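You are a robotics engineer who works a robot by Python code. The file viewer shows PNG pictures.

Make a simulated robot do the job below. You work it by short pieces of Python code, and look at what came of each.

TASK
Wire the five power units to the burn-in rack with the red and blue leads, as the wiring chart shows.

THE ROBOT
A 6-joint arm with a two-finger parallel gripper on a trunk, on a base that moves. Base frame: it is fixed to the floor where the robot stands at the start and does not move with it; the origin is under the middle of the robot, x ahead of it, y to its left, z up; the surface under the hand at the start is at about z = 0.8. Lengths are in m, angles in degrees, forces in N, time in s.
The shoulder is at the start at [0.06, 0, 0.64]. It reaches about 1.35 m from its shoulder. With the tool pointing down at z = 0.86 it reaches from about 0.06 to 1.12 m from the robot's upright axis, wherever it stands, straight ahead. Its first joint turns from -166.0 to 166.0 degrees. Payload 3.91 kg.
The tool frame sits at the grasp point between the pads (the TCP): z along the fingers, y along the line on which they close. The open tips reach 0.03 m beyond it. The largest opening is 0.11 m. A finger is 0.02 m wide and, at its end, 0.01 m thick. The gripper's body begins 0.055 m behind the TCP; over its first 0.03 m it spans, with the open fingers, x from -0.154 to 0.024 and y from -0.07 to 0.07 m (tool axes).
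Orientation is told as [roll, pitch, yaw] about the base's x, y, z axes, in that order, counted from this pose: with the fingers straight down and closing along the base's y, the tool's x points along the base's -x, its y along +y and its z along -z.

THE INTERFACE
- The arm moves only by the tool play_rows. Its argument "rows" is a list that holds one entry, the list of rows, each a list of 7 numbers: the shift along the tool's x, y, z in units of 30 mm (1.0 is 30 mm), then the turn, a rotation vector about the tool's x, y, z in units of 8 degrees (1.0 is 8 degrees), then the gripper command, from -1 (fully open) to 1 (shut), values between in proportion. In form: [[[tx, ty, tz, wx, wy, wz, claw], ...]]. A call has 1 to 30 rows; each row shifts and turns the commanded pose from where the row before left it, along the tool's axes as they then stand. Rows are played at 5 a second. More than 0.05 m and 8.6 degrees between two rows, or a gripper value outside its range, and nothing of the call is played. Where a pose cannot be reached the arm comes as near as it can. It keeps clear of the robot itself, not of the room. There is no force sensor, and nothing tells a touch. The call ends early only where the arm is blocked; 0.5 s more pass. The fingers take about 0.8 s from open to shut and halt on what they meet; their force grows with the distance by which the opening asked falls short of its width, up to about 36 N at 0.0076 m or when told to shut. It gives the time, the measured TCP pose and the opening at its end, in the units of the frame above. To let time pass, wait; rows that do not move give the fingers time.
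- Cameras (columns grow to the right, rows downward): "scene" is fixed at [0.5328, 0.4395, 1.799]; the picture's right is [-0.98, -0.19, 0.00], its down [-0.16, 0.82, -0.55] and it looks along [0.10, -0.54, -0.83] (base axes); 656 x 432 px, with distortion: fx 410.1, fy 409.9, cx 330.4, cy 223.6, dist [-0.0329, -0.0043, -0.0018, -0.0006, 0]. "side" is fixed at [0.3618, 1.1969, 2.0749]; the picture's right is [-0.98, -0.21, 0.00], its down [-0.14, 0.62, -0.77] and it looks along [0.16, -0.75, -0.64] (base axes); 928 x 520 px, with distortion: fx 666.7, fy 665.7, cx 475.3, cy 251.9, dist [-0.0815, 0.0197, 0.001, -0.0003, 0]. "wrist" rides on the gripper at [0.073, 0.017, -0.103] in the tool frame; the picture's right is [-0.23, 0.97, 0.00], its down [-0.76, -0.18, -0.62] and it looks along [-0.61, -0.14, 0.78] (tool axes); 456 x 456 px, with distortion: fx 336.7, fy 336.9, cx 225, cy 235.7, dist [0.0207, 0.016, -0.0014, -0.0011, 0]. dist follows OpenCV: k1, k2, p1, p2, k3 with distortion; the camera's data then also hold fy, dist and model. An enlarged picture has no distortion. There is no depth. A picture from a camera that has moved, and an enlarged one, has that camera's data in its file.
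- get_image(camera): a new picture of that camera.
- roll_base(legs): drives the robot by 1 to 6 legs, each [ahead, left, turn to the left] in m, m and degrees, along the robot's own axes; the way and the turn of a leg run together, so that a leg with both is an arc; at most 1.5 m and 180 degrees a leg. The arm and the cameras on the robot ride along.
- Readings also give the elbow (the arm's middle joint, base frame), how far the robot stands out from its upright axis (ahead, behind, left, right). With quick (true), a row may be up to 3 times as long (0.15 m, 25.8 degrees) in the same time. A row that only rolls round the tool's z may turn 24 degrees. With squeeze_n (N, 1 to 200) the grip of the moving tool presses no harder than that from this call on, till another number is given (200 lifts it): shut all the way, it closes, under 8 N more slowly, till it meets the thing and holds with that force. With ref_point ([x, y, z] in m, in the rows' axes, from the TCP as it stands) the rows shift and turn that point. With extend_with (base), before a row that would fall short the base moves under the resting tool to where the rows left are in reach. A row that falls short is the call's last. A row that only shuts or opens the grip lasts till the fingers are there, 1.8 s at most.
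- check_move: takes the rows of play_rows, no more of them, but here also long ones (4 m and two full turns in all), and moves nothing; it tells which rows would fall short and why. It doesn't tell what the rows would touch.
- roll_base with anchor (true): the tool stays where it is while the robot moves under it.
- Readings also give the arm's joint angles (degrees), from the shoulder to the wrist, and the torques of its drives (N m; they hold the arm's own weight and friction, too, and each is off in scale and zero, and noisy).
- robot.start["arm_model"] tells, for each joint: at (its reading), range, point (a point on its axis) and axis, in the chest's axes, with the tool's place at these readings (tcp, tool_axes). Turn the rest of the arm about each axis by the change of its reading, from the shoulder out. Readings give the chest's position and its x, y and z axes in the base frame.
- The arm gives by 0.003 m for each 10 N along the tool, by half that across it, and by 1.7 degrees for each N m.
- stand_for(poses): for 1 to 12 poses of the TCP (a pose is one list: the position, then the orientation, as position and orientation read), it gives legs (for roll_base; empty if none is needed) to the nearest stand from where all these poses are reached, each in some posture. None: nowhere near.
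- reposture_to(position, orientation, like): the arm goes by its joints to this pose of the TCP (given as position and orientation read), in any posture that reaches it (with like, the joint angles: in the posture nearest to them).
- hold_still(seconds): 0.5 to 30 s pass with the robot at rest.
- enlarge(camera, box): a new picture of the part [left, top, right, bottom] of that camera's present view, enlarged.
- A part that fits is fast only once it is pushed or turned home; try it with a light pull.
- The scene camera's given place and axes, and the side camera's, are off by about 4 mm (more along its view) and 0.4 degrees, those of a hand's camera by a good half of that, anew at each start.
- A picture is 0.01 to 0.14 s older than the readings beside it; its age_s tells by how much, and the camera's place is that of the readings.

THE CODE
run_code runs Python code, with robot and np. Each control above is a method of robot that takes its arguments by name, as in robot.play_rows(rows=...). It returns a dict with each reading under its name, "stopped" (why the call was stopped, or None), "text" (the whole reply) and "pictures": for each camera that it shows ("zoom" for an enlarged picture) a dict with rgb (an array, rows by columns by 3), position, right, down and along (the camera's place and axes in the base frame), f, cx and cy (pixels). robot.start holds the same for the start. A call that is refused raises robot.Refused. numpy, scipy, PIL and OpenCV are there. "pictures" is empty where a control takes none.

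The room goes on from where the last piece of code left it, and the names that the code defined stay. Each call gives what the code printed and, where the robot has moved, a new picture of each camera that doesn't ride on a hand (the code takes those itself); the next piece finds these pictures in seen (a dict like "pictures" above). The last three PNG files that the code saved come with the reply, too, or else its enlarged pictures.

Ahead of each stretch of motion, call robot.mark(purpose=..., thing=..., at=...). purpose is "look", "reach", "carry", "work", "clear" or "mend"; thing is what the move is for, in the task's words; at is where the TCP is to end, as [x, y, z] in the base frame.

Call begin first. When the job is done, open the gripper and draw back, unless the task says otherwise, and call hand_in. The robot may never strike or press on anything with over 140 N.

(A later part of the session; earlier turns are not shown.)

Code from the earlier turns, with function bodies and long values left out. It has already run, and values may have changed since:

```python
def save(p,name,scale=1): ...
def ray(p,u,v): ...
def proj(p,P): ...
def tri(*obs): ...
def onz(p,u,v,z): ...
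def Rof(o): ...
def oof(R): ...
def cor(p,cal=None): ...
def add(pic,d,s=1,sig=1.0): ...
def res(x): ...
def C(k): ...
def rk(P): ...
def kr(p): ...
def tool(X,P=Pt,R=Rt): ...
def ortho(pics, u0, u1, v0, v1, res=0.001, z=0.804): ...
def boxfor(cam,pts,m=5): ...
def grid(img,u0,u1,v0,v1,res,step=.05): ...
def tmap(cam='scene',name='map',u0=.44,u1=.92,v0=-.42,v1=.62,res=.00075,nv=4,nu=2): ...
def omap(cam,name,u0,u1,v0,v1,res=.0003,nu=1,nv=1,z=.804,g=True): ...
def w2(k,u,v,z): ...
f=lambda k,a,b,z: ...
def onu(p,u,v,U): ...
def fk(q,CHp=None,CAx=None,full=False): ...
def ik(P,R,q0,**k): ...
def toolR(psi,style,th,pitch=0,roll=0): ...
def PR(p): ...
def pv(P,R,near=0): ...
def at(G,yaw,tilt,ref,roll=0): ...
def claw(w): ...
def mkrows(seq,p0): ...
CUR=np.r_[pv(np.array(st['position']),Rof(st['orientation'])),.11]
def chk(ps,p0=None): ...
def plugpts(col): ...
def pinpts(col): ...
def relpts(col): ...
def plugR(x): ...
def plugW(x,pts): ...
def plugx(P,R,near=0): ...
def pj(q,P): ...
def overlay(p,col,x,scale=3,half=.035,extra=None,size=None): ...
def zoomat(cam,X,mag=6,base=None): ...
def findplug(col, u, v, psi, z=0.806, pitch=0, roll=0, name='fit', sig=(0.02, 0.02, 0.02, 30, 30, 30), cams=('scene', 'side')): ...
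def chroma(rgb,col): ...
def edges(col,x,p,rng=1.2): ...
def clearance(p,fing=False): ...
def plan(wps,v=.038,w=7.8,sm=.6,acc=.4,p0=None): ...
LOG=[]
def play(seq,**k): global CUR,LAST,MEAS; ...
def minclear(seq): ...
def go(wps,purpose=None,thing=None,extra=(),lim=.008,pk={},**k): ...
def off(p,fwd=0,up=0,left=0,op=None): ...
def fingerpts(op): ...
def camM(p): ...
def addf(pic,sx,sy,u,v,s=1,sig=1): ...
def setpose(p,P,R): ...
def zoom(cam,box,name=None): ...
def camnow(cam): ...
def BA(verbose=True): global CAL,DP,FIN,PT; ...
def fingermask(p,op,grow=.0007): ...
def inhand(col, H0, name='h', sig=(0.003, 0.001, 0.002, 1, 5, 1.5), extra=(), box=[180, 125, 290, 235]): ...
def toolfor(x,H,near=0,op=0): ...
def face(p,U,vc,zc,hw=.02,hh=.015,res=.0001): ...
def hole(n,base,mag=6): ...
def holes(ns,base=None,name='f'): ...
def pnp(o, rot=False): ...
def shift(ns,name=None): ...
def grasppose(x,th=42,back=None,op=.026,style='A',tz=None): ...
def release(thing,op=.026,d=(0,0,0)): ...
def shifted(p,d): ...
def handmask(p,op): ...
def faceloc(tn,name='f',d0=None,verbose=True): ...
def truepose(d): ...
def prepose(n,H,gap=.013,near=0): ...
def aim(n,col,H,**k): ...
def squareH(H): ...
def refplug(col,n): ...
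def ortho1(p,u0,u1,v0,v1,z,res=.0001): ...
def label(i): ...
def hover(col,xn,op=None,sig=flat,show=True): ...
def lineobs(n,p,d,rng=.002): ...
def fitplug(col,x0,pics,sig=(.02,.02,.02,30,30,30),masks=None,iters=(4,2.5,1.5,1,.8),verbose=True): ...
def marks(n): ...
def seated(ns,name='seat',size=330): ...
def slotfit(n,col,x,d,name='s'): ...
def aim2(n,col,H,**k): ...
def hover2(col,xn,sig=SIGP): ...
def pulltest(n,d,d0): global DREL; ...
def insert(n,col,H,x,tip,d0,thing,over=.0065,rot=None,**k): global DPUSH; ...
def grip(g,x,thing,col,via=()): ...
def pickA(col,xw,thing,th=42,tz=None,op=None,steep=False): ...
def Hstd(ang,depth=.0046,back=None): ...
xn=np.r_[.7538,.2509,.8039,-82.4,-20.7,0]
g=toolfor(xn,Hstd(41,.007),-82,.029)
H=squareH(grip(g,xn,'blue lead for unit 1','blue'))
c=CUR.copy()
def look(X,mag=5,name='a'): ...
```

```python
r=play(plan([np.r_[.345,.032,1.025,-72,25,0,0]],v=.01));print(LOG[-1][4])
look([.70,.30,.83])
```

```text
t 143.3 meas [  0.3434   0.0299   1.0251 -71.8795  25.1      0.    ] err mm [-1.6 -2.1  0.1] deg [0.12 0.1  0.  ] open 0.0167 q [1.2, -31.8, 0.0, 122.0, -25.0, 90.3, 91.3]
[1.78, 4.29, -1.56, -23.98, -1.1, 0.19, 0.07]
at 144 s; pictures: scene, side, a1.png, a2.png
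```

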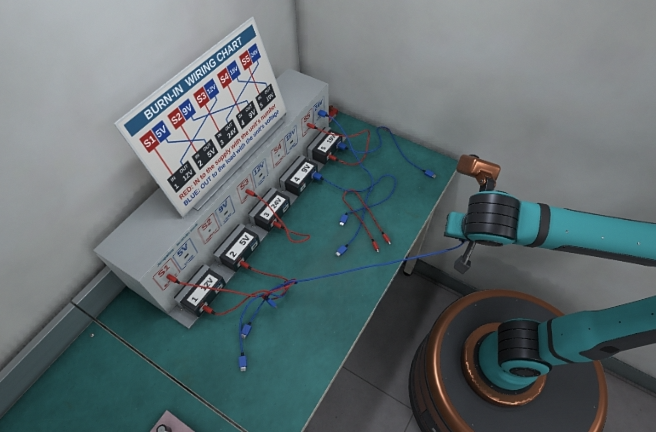

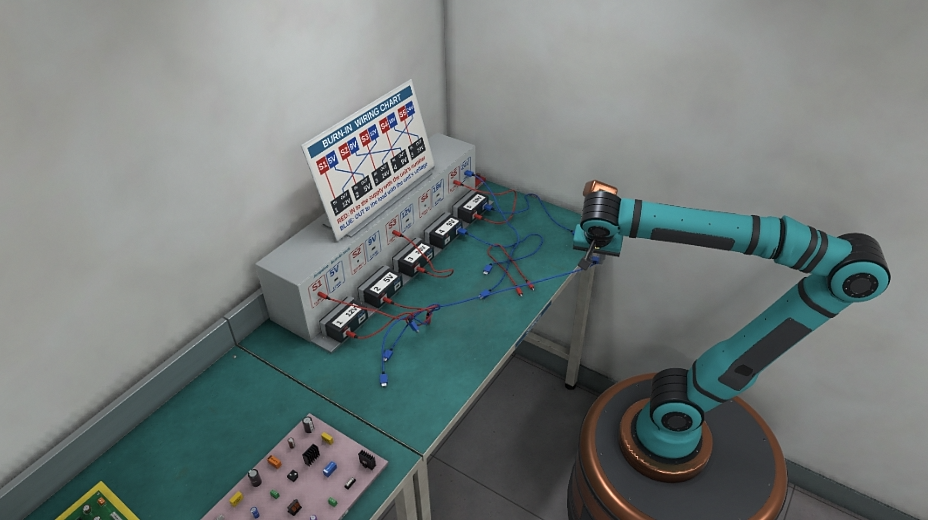

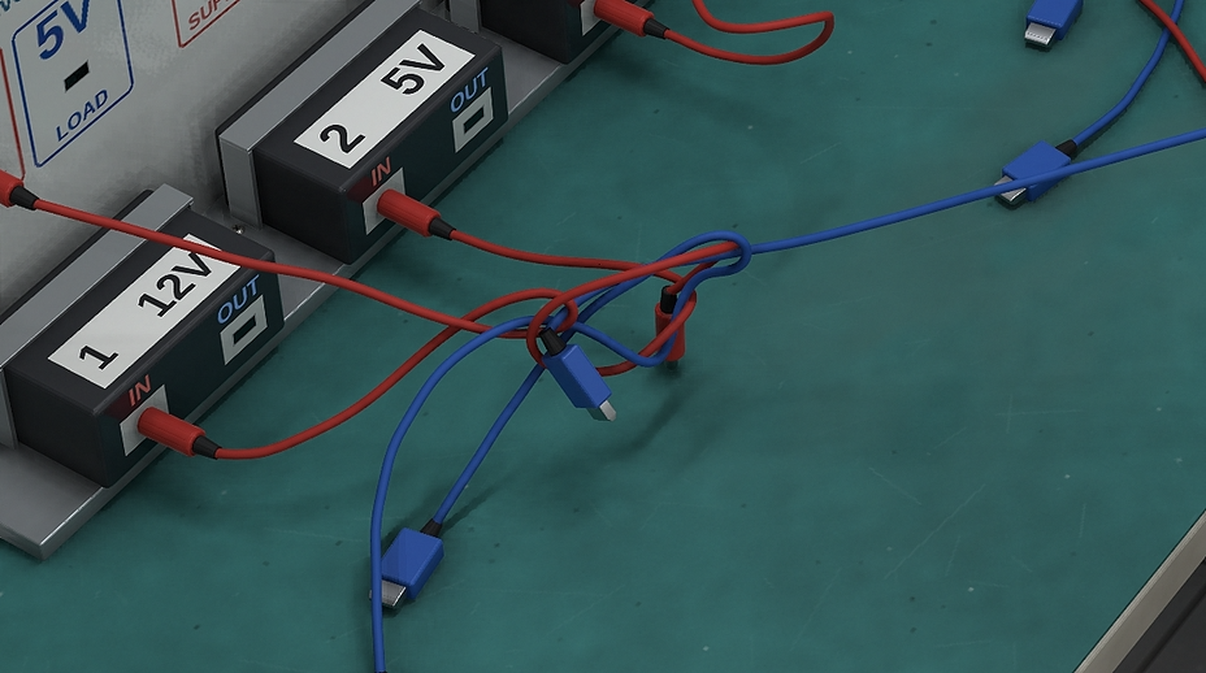

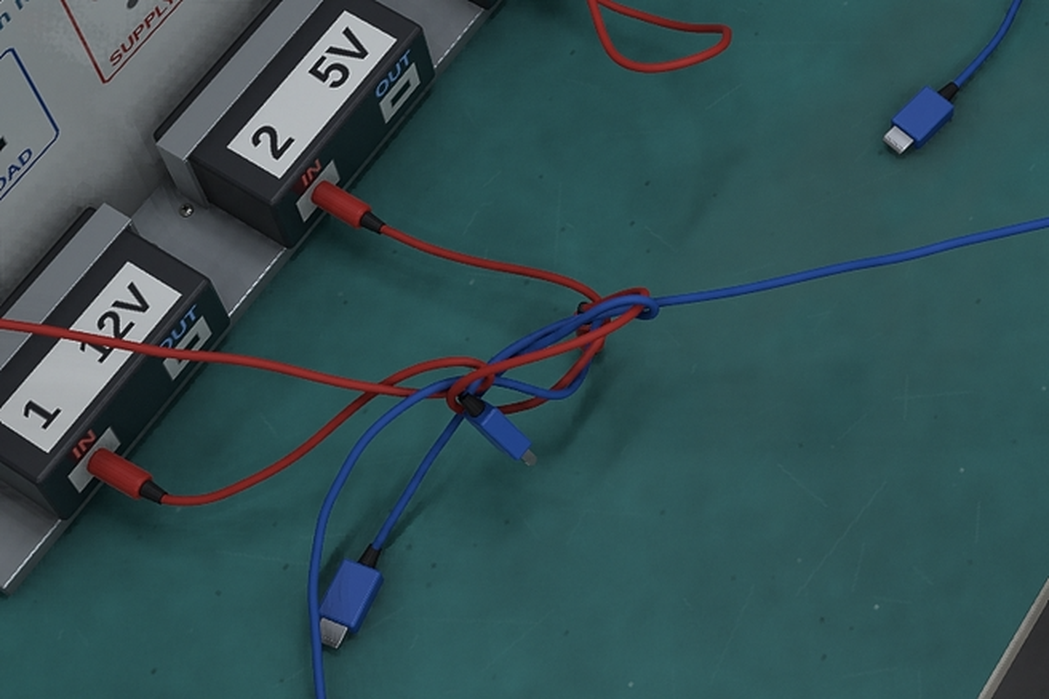

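```python
r=play(plan([np.r_[.315,.013,1.045,-68,25,0,0]],v=.01));print(LOG[-1][4])
look([.70,.30,.83])
```

```text
t 145.8 meas [  0.3145   0.0124   1.0436 -67.9698  24.8008   0.4539] err mm [-0.5 -0.6 -1.4] deg [ 0.03 -0.2   0.45] open 0.0167 q [3.4, -35.6, 0.0, 121.8, -24.6, 91.1, 84.3]
[2.62, 4.11, -1.34, -24.28, -1.99, 1.64, -0.03]
at 146 s; pictures: scene, side, a1.png, a2.png
```

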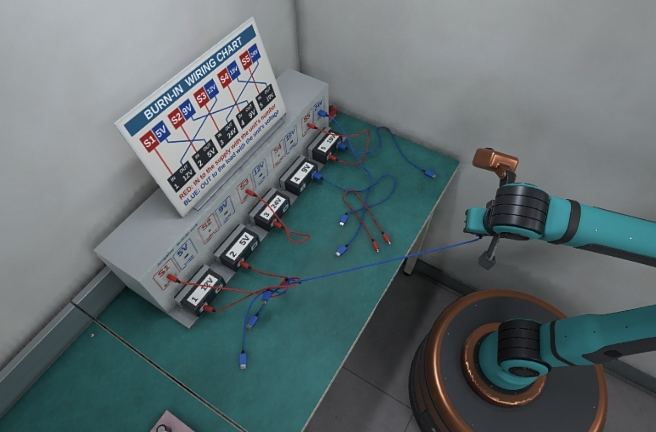

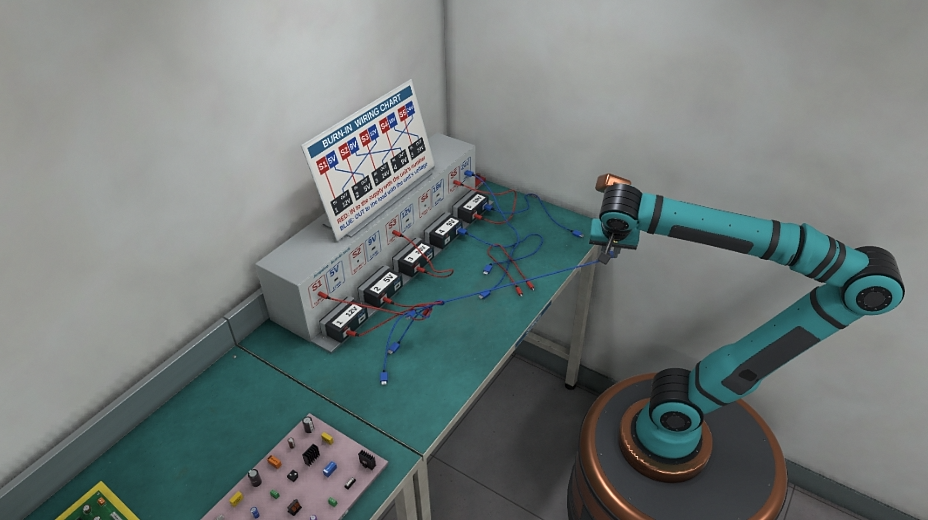

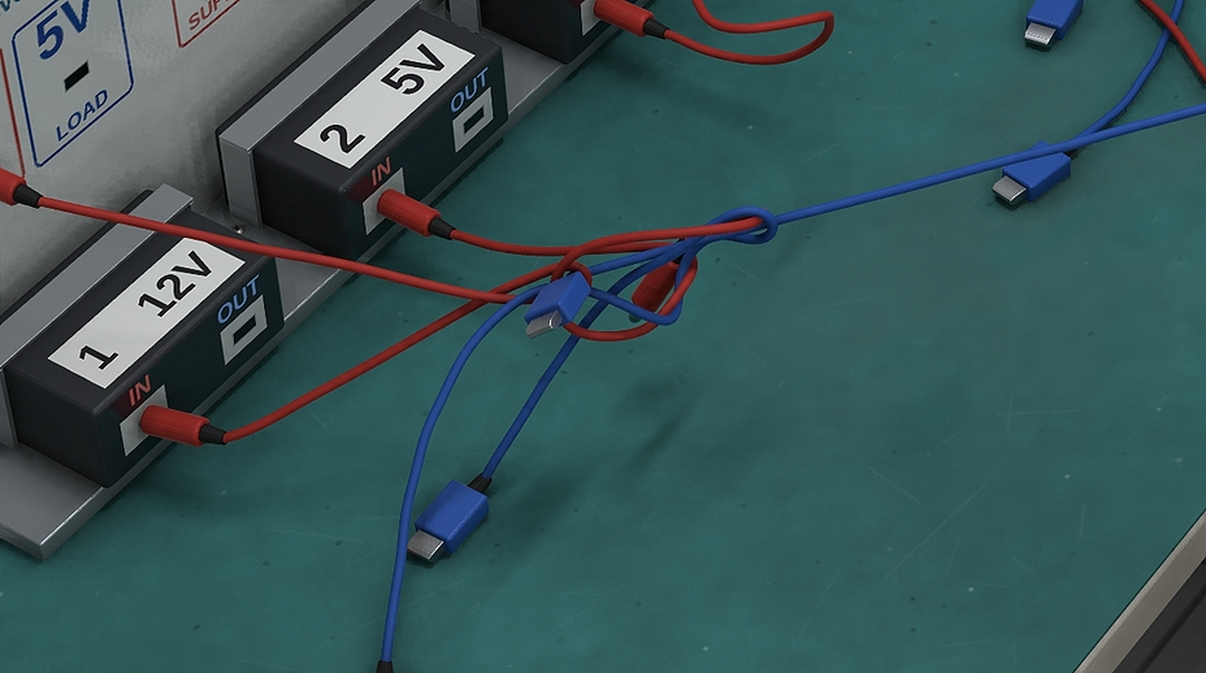

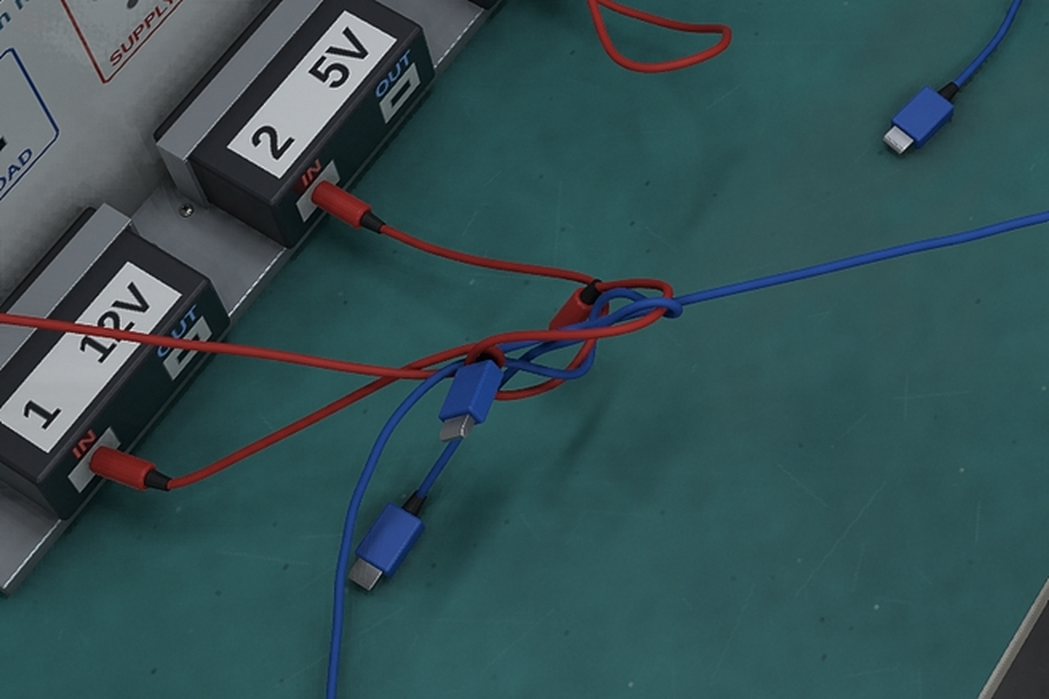

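```python
p=np.r_[.338,.028,1.03,-68,25,0,0];robot.mark(purpose='mend',thing='ease the snagged blue lead',at=[float(a) for a in kr(p[:3])])
r=play(plan([p],v=.015));print(LOG[-1][4])
seated(['I1','S1','I2'])
a=zoomat('side',kr([.70,.31,.85]),9);b=zoomat('scene',kr([.70,.31,.85]),7);save(a,'a1.png',1.3);save(b,'a2.png',1.8)
```

```text
t 148.5 meas [  0.3364   0.0259   1.0301 -67.9376  24.8      0.0908] err mm [-1.6 -2.1  0.1] deg [ 0.06 -0.2   0.09] open 0.0167 q [1.7, -33.1, 0.0, 122.2, -24.8, 89.4, 86.9]
[1.5, 5.73, -1.22, -23.63, -1.09, -0.1, 0.13]
at 148 s; pictures: scene, side, seat.png, a1.png, a2.png
```

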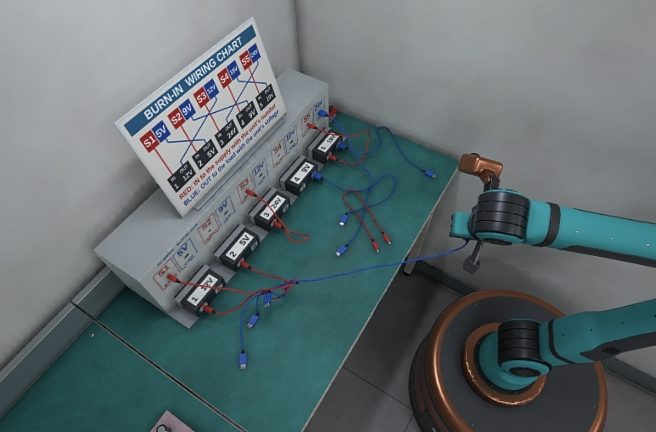

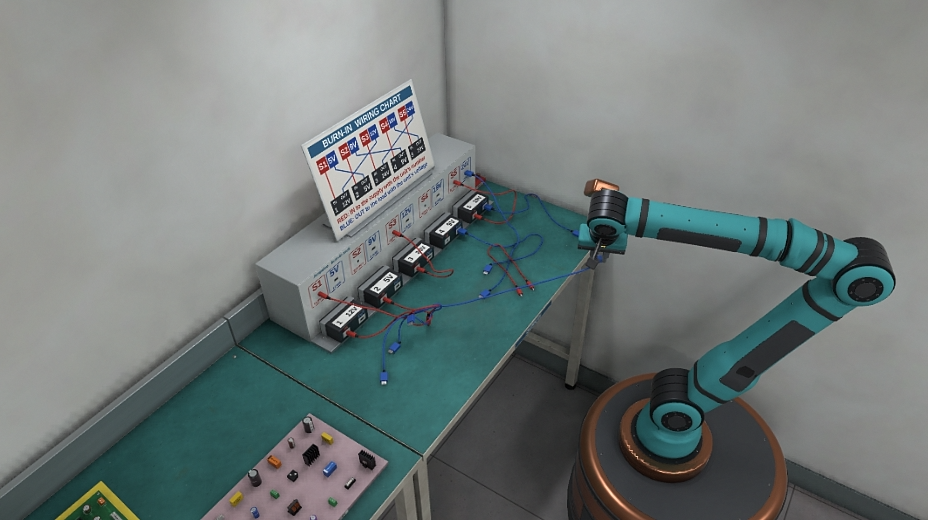

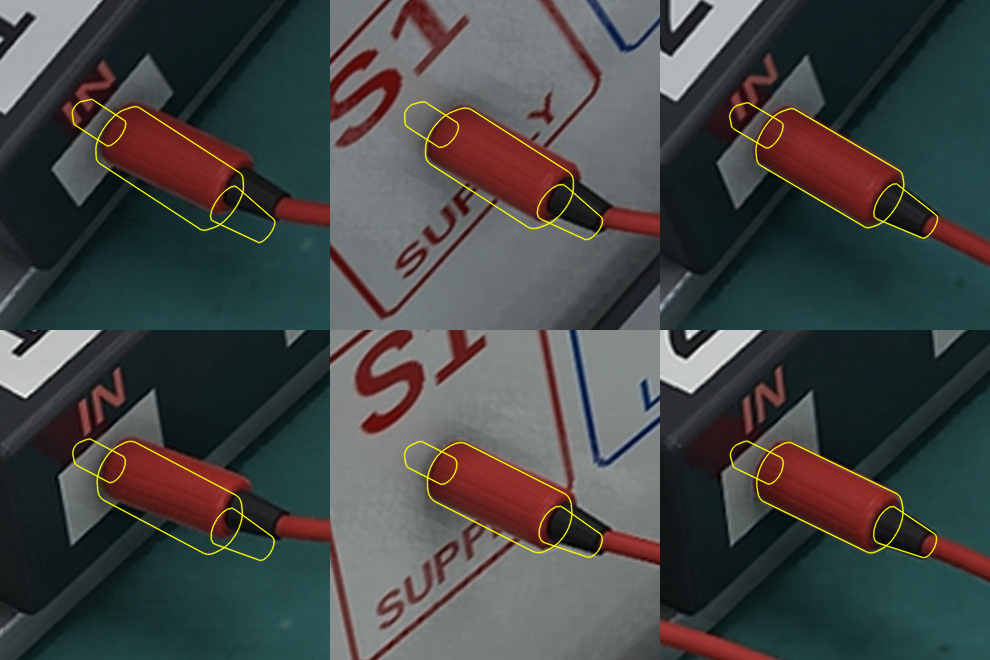

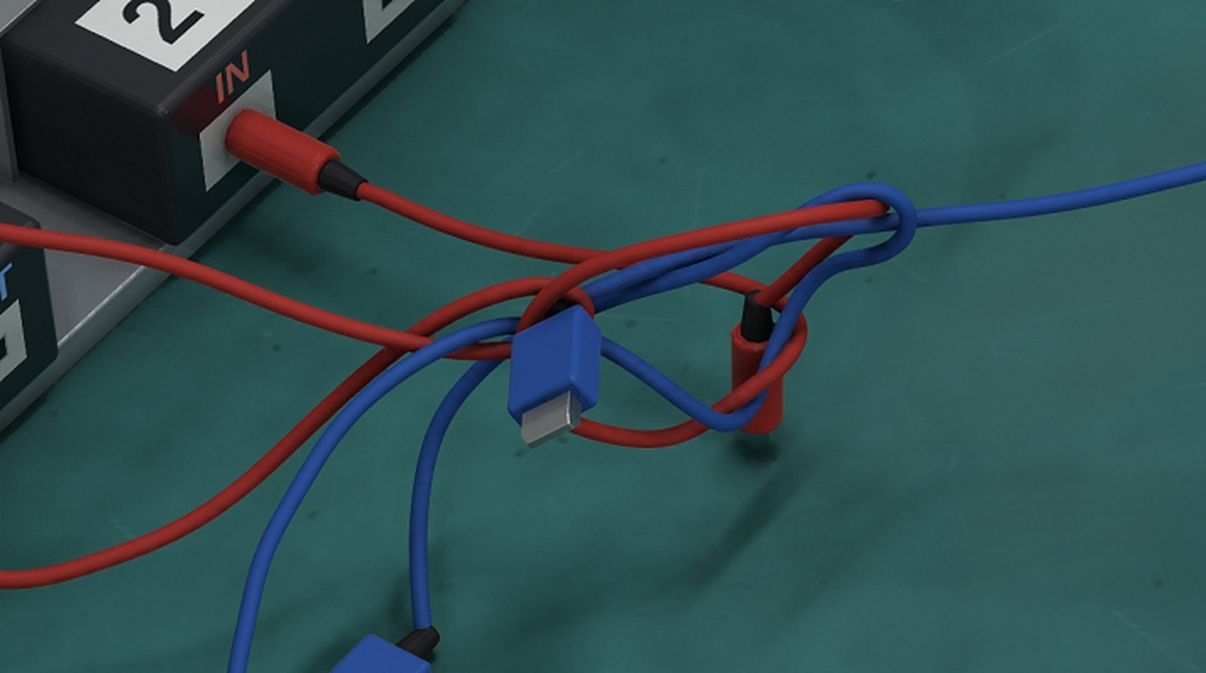

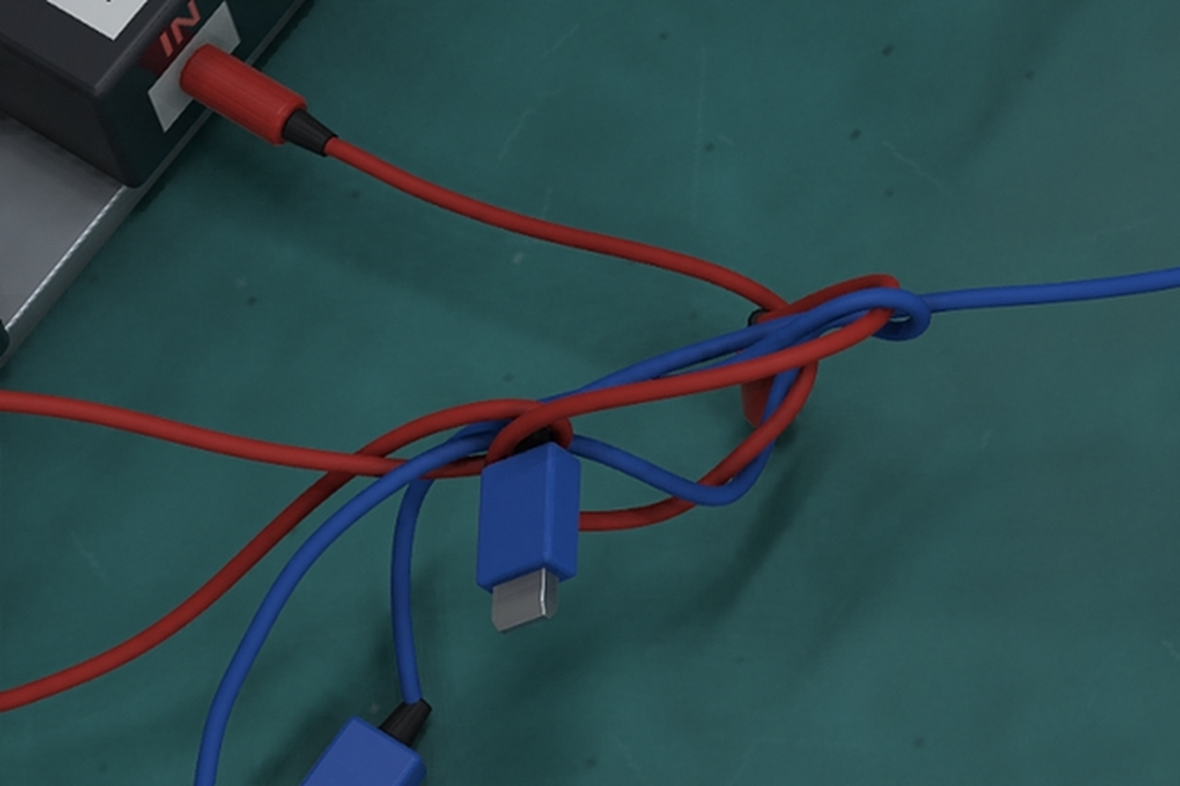

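```python
import inspect, types
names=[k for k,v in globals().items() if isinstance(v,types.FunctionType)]
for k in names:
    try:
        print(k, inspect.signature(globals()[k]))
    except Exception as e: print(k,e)
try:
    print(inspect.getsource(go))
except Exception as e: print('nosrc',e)
print(CUR, MEAS)
print(H)
```

```text
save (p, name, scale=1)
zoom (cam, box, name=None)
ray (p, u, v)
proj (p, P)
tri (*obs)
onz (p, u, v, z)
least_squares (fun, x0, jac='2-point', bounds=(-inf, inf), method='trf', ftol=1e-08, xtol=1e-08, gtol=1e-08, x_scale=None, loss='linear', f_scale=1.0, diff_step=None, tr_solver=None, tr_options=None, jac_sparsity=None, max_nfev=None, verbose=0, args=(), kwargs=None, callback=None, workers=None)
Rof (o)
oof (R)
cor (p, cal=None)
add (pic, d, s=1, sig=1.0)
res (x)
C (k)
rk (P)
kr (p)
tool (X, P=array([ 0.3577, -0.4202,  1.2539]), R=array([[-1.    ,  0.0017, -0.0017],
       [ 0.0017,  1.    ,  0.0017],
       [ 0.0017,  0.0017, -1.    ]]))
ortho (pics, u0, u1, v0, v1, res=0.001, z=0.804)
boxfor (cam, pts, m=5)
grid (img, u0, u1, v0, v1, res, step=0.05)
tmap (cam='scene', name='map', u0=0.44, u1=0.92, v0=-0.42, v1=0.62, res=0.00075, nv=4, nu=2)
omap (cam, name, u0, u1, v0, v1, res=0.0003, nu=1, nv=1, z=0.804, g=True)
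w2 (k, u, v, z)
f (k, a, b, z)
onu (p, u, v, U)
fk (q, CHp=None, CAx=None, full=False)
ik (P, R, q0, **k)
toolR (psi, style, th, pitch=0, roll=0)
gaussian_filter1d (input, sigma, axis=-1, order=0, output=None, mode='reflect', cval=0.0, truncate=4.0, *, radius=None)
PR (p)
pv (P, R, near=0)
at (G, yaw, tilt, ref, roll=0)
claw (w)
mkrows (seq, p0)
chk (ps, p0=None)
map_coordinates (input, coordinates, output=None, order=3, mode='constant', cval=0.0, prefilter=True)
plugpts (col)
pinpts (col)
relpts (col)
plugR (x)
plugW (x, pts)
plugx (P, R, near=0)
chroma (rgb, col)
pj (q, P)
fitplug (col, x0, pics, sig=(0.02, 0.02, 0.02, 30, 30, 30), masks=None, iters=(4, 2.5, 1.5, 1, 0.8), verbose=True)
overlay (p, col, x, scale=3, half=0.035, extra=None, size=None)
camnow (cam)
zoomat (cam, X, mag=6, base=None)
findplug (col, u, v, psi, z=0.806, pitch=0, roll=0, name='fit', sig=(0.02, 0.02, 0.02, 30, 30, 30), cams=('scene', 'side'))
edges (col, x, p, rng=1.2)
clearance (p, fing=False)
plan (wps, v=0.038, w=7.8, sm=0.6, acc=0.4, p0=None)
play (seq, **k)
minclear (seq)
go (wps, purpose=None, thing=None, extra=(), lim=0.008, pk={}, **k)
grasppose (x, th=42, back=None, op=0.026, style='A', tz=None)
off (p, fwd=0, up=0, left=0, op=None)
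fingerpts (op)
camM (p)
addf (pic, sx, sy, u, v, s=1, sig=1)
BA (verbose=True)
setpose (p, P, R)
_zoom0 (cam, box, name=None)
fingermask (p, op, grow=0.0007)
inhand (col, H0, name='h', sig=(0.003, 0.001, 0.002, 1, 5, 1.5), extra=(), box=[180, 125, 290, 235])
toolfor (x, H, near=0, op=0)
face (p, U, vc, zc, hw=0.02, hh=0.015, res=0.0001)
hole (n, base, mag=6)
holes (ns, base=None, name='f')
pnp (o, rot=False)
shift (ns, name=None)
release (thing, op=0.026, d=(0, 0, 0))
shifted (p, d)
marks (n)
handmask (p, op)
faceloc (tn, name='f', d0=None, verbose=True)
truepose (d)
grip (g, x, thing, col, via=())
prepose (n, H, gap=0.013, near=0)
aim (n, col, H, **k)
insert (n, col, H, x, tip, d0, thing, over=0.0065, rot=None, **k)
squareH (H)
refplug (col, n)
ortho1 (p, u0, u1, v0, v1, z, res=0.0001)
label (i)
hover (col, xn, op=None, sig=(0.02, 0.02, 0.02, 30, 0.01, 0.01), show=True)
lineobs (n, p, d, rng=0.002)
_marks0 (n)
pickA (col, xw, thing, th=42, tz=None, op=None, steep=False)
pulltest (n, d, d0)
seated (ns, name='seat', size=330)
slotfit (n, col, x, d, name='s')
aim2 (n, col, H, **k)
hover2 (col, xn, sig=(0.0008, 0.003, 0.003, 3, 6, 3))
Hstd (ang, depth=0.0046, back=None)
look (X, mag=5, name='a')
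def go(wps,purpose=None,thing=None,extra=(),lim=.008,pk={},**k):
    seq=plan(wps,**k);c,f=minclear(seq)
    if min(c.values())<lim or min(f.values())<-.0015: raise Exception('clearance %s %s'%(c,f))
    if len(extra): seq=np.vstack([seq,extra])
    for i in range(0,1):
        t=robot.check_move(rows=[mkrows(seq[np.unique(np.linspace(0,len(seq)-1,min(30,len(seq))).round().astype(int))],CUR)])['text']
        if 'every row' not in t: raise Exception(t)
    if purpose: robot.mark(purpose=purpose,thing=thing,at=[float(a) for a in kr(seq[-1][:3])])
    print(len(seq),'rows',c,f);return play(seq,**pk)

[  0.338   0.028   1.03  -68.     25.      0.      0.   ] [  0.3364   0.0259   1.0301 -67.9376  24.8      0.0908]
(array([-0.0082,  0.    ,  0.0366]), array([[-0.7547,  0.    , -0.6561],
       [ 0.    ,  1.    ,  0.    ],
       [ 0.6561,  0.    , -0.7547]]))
at 148 s; pictures: none, as the robot has not moved
```

```python
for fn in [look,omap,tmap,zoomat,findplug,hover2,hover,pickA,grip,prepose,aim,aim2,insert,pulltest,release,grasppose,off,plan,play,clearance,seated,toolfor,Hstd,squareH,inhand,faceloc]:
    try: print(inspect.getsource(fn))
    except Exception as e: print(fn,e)
p1=robot.get_image(camera='scene')['pictures']['scene']; p2=robot.get_image(camera='side')['pictures']['side']
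save(p1,'sc',2); save(p2,'sd',1.5)
```

```text
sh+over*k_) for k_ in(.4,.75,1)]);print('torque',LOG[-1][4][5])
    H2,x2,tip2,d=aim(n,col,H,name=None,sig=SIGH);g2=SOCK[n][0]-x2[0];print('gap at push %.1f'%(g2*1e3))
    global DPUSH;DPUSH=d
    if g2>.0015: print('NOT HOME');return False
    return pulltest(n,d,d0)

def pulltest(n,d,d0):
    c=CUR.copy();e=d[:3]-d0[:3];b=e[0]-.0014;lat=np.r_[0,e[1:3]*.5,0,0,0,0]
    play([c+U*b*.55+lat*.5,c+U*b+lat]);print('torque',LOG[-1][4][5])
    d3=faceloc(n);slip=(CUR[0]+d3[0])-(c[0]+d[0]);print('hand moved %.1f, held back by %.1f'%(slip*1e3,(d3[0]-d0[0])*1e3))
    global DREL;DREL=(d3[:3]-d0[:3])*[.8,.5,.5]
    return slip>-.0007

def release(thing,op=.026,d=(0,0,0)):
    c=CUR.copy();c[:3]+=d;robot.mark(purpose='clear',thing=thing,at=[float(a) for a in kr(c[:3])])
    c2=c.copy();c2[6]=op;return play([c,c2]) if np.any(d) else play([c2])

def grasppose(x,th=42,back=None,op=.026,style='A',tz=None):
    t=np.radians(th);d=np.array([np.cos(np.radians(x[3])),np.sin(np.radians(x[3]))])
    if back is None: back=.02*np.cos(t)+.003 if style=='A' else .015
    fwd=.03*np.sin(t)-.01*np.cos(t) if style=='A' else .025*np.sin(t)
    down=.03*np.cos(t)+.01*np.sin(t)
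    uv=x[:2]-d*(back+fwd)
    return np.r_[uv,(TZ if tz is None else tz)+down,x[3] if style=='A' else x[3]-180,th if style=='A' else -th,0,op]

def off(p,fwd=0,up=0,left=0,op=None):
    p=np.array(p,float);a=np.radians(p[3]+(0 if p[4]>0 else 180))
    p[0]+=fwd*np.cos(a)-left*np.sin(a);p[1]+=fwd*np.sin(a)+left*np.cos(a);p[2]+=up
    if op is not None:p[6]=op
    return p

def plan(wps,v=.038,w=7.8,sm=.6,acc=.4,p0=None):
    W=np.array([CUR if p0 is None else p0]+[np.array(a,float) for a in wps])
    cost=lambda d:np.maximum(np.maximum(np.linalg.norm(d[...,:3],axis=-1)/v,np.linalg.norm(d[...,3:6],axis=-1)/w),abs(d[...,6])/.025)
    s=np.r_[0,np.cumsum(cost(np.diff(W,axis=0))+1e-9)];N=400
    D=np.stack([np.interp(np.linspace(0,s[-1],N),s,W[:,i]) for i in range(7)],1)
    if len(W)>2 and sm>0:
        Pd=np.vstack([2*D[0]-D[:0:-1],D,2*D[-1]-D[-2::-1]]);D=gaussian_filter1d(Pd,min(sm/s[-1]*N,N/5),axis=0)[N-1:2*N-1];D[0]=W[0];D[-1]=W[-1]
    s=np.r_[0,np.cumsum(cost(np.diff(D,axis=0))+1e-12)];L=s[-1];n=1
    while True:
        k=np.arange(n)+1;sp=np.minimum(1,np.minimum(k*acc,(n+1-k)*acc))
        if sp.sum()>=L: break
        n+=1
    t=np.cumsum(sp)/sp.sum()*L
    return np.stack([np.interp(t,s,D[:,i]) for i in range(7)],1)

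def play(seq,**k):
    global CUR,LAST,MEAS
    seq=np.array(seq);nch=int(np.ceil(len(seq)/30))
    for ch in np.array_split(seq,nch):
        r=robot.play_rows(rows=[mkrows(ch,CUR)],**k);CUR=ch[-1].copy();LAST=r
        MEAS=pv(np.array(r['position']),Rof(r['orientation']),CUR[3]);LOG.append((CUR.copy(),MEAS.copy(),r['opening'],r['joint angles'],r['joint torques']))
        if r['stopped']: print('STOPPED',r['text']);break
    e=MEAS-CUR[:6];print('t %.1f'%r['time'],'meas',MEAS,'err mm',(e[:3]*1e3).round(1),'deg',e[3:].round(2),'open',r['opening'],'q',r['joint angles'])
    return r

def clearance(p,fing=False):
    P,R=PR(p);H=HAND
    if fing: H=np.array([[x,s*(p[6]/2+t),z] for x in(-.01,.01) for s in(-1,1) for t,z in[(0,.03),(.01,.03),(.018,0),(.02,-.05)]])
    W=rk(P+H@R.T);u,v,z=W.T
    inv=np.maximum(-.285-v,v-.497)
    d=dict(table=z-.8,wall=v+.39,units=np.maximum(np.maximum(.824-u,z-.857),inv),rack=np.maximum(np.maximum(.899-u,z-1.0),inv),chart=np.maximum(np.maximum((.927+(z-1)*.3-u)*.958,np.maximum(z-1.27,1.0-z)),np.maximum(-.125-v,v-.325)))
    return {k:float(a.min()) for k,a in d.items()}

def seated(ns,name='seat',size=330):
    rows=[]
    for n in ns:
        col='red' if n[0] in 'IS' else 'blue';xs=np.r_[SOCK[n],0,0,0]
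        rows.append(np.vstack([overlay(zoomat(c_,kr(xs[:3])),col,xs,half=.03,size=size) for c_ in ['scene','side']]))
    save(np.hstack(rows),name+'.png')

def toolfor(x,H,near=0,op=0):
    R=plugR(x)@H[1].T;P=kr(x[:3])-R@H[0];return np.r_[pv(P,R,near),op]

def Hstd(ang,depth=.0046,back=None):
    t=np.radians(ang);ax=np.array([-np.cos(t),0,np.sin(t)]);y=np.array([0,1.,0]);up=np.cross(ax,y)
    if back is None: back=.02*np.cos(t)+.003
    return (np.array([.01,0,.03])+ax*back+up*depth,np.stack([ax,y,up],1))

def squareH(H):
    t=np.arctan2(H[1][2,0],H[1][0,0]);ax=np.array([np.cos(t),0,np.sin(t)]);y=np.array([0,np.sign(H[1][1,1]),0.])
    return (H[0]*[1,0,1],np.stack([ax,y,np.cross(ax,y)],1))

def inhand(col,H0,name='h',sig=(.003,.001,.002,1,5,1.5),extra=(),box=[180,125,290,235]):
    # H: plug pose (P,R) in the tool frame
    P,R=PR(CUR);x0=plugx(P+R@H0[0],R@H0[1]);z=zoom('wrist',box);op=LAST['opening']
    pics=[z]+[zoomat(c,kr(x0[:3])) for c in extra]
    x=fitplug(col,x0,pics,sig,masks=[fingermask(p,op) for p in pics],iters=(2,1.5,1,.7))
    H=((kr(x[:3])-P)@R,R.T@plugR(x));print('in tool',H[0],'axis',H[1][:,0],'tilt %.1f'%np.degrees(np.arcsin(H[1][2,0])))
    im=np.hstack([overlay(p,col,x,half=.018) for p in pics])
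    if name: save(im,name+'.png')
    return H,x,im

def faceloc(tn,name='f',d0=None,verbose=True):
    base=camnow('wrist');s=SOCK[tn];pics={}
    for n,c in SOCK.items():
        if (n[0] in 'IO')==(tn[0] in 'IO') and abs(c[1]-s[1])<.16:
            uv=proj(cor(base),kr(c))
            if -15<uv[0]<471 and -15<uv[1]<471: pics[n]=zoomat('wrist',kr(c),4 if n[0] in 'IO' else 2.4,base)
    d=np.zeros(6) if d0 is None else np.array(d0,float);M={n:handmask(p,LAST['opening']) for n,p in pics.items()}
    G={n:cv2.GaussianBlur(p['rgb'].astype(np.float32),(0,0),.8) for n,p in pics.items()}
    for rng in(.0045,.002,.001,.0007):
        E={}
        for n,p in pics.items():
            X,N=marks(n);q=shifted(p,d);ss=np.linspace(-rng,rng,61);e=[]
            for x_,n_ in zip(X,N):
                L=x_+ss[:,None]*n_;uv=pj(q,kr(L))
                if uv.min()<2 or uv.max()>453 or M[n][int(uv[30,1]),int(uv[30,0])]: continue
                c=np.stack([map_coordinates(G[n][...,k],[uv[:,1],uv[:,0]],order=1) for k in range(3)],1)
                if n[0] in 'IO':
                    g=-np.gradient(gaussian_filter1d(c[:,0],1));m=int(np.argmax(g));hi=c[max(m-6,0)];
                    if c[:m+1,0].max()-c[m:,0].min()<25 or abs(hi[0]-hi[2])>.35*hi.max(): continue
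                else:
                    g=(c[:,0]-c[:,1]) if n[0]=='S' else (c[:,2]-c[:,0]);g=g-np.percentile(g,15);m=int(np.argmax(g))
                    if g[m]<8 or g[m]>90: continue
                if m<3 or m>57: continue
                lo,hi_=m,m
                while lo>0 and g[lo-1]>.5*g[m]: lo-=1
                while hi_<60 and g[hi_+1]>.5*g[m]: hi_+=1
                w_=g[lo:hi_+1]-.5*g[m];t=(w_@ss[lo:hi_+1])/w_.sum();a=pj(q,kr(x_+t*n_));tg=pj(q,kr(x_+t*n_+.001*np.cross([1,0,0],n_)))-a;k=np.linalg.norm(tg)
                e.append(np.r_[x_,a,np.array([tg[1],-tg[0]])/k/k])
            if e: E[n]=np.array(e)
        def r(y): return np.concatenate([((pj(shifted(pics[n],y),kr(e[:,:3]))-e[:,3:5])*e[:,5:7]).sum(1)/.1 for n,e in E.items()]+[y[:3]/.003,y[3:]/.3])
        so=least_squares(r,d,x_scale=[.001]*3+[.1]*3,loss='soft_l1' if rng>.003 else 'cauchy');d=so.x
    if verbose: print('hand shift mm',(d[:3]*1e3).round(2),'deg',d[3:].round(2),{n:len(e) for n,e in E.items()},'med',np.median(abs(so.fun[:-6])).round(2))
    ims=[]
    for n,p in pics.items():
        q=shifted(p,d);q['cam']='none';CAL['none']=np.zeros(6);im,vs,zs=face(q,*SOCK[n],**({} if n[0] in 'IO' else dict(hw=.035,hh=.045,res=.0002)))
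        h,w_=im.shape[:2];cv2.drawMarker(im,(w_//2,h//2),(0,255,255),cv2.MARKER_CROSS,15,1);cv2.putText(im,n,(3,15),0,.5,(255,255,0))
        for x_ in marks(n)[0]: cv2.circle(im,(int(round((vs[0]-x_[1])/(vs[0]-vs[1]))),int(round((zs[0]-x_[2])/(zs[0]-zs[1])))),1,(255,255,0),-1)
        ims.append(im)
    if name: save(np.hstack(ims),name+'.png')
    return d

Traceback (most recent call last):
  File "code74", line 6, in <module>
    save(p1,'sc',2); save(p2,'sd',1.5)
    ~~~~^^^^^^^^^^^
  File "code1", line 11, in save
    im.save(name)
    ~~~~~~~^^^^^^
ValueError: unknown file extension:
at 148 s; pictures: none, as the robot has not moved
```

```python
save(p1,'sc.png',2); save(p2,'sd.png',2)
```

```text
at 148 s; pictures: sc.png, sd.png
```

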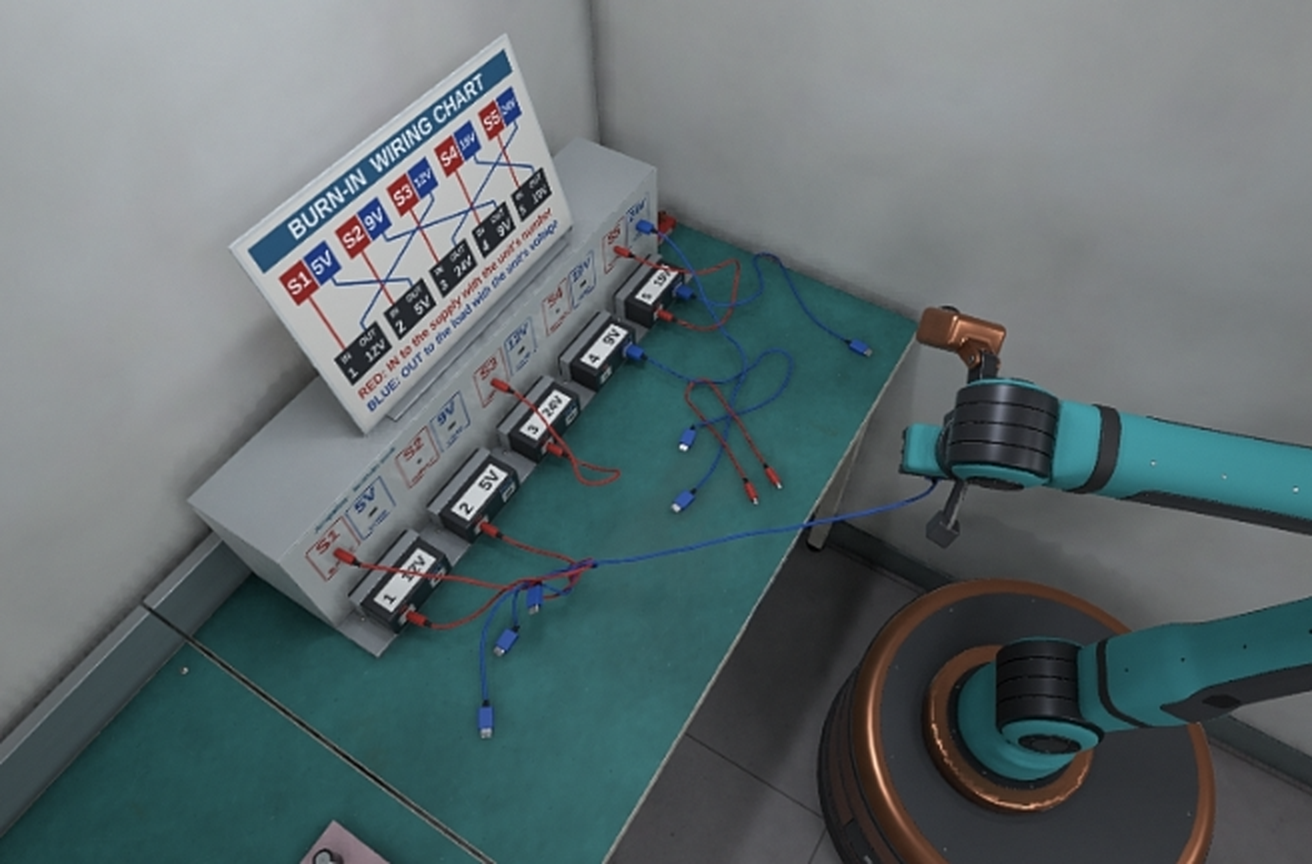

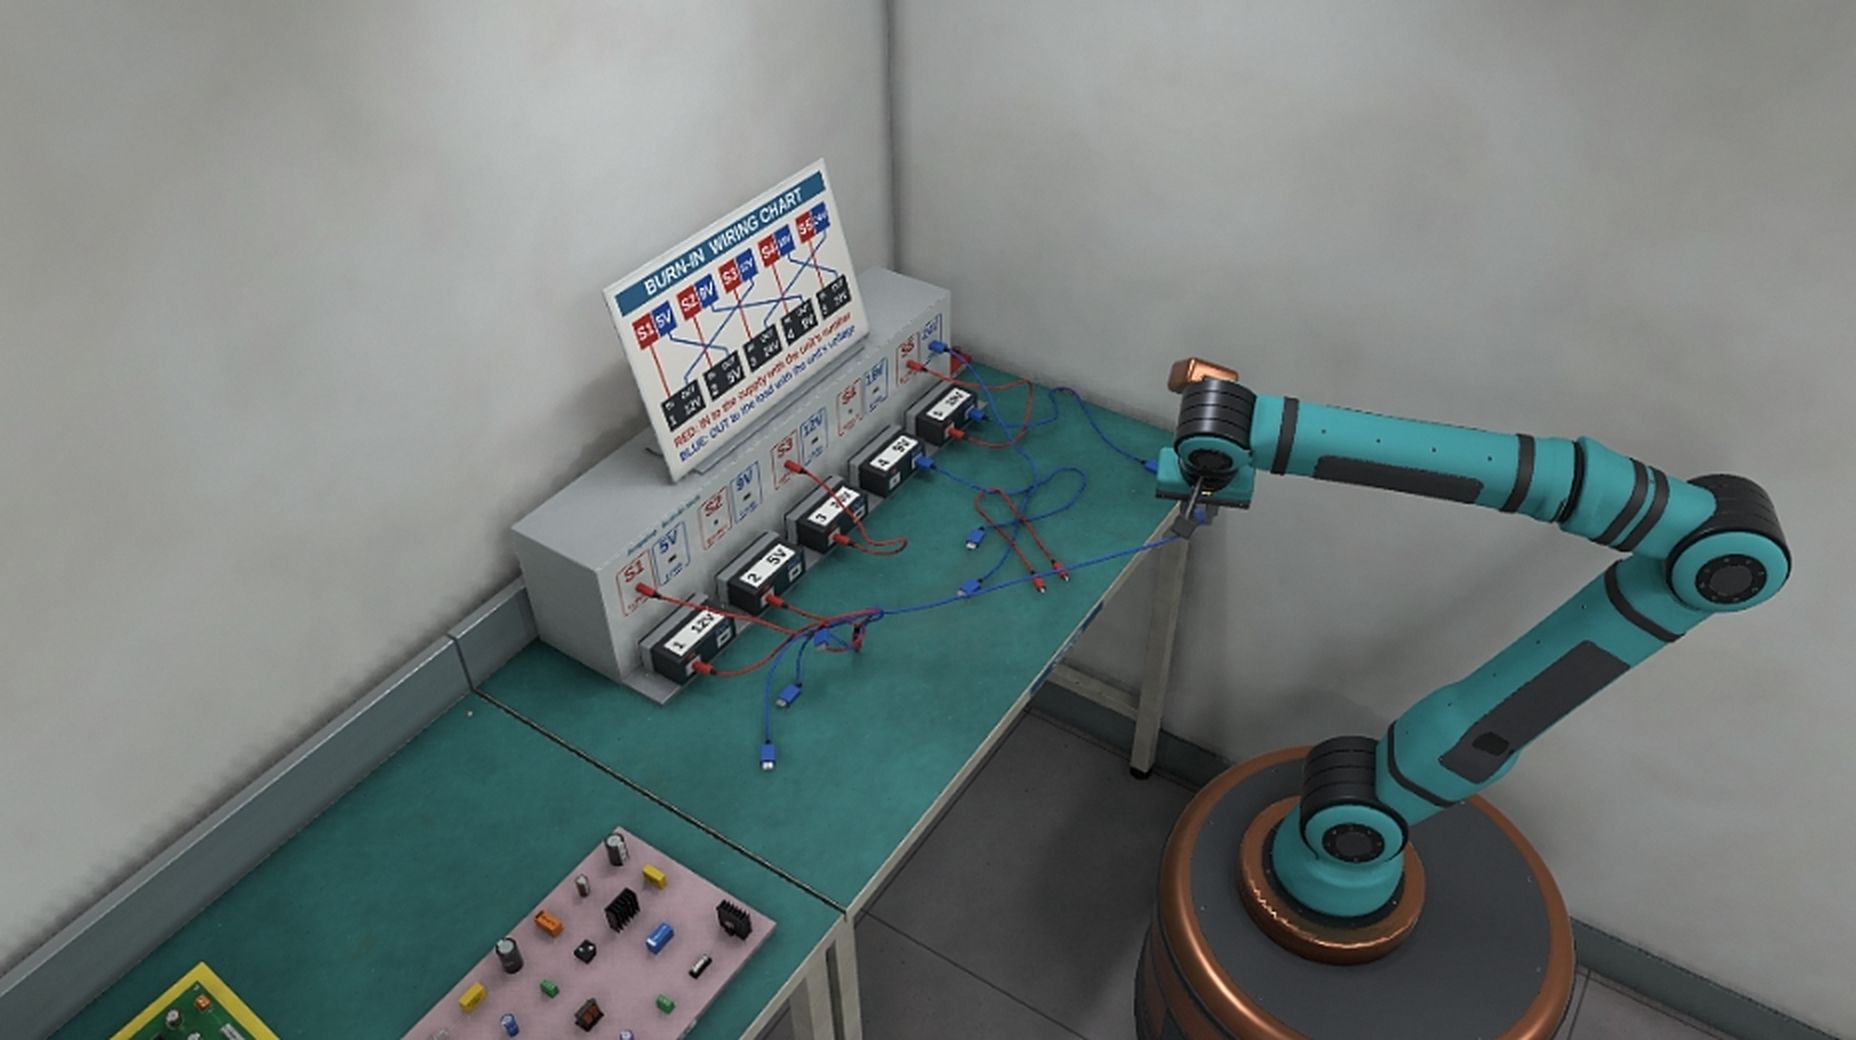

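```python
look([.70,.32,.84],mag=6,name='k')
w=zoomat('wrist',kr([.70,.32,.84]),3);save(w,'k3.png',2)
```

```text
at 148 s; pictures: k1.png, k2.png, k3.png
```

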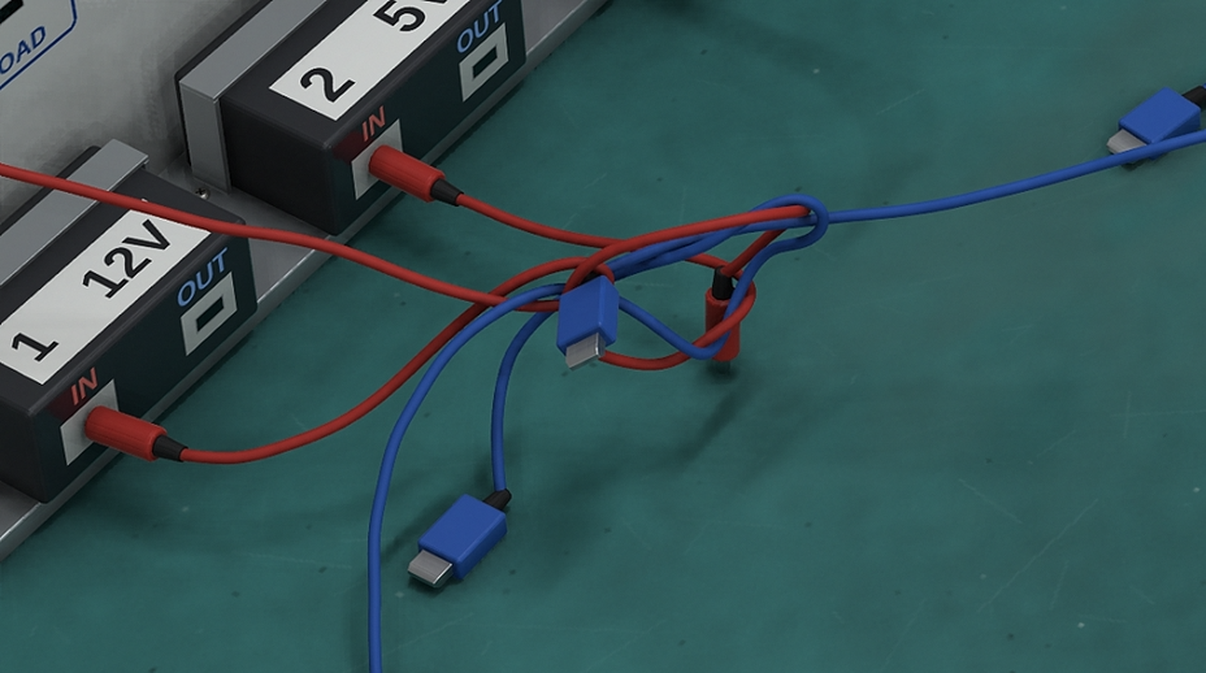

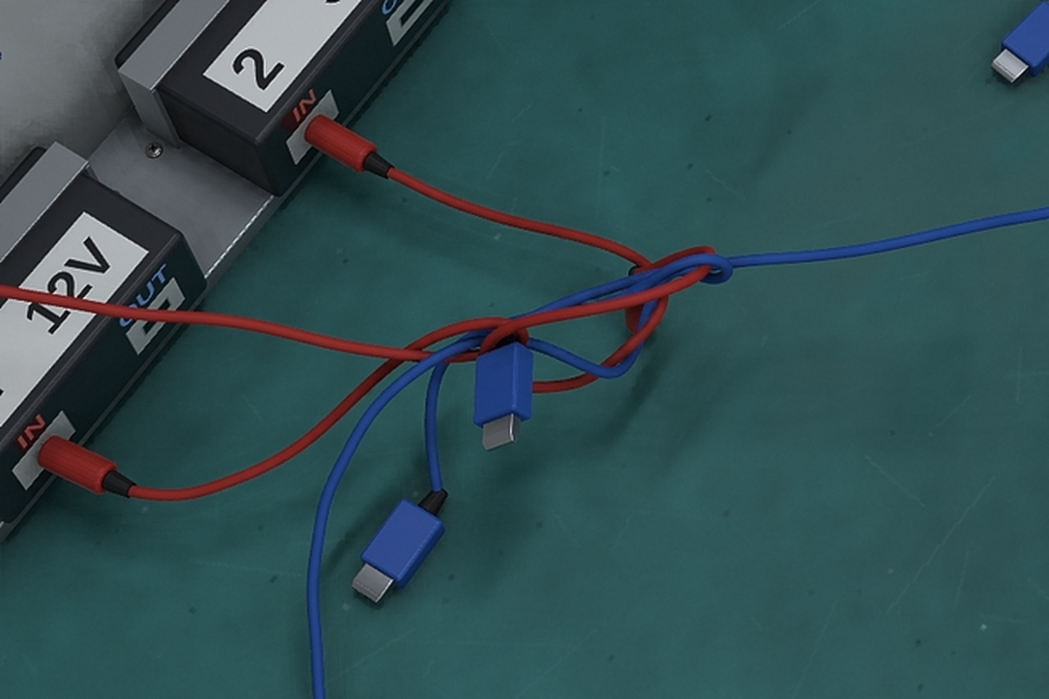

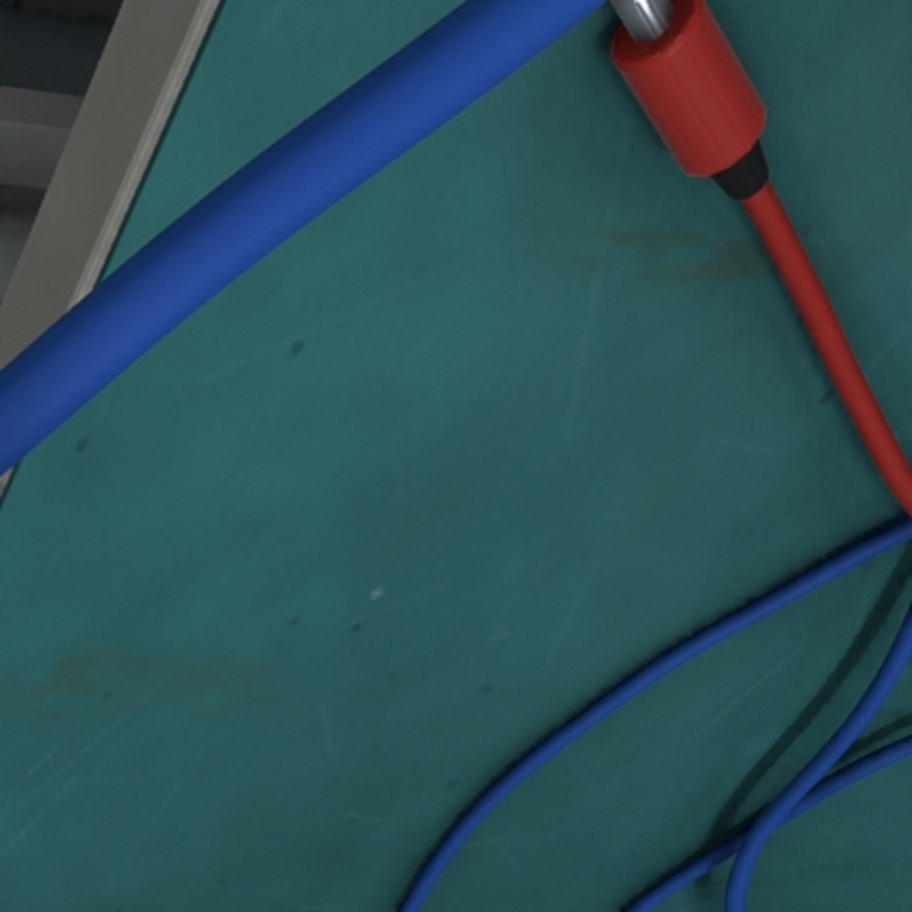

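```python
a=zoomat('side',kr([.70,.32,.84]),6);b=zoomat('scene',kr([.70,.32,.84]),4.5)
def T(s,c):
    r=tri((cor(a),s[0]/1.3,s[1]/1.3),(cor(b),c[0]/1.6,c[1]/1.6))
    return r
for nm,s,c in [('R2L rear',(722,272),(634,272)),('R2L front',(722,355),(638,322)),('ring',(825,215),(730,266)),('B2D front',(587,340),(503,415)),('B2D tip',(583,362),(500,443)),('hook',(708,355),(618,374)),('R2 low',(650,365),(560,387)),('R1 cross',(495,302),(415,356)),('eye',(600,272),(520,330)),('R2 I side',(612,243),(600,240)),('R2 round',(755,298),(663,305))]:
    r=T(s,c)
    try: print(nm,rk(r[0]).round(3),r[1:])
    except Exception as e: print(nm,rk(r).round(3))
```

```text
R2L rear [0.683 0.277 0.843] ([0.3, 0.3],)
R2L front [0.683 0.28  0.805] ([0.6, 0.6],)
ring [0.64  0.275 0.891] ([0.2, 0.2],)
B2D front [0.677 0.356 0.882] ([0.1, 0.1],)
B2D tip [0.672 0.365 0.882] ([0.2, 0.2],)
hook [0.664 0.312 0.844] ([1.1, 1.1],)
R2 low [0.678 0.326 0.844] ([1.6, 1.6],)
R1 cross [0.719 0.352 0.873] ([0.0, 0.0],)
eye [0.691 0.329 0.881] ([1.0, 1.0],)
R2 I side [0.713 0.278 0.84 ] ([12.3, 12.3],)
R2 round [0.666 0.283 0.845] ([0.7, 0.7],)
at 148 s; pictures: 667_zoom.png, 668_zoom.png
```

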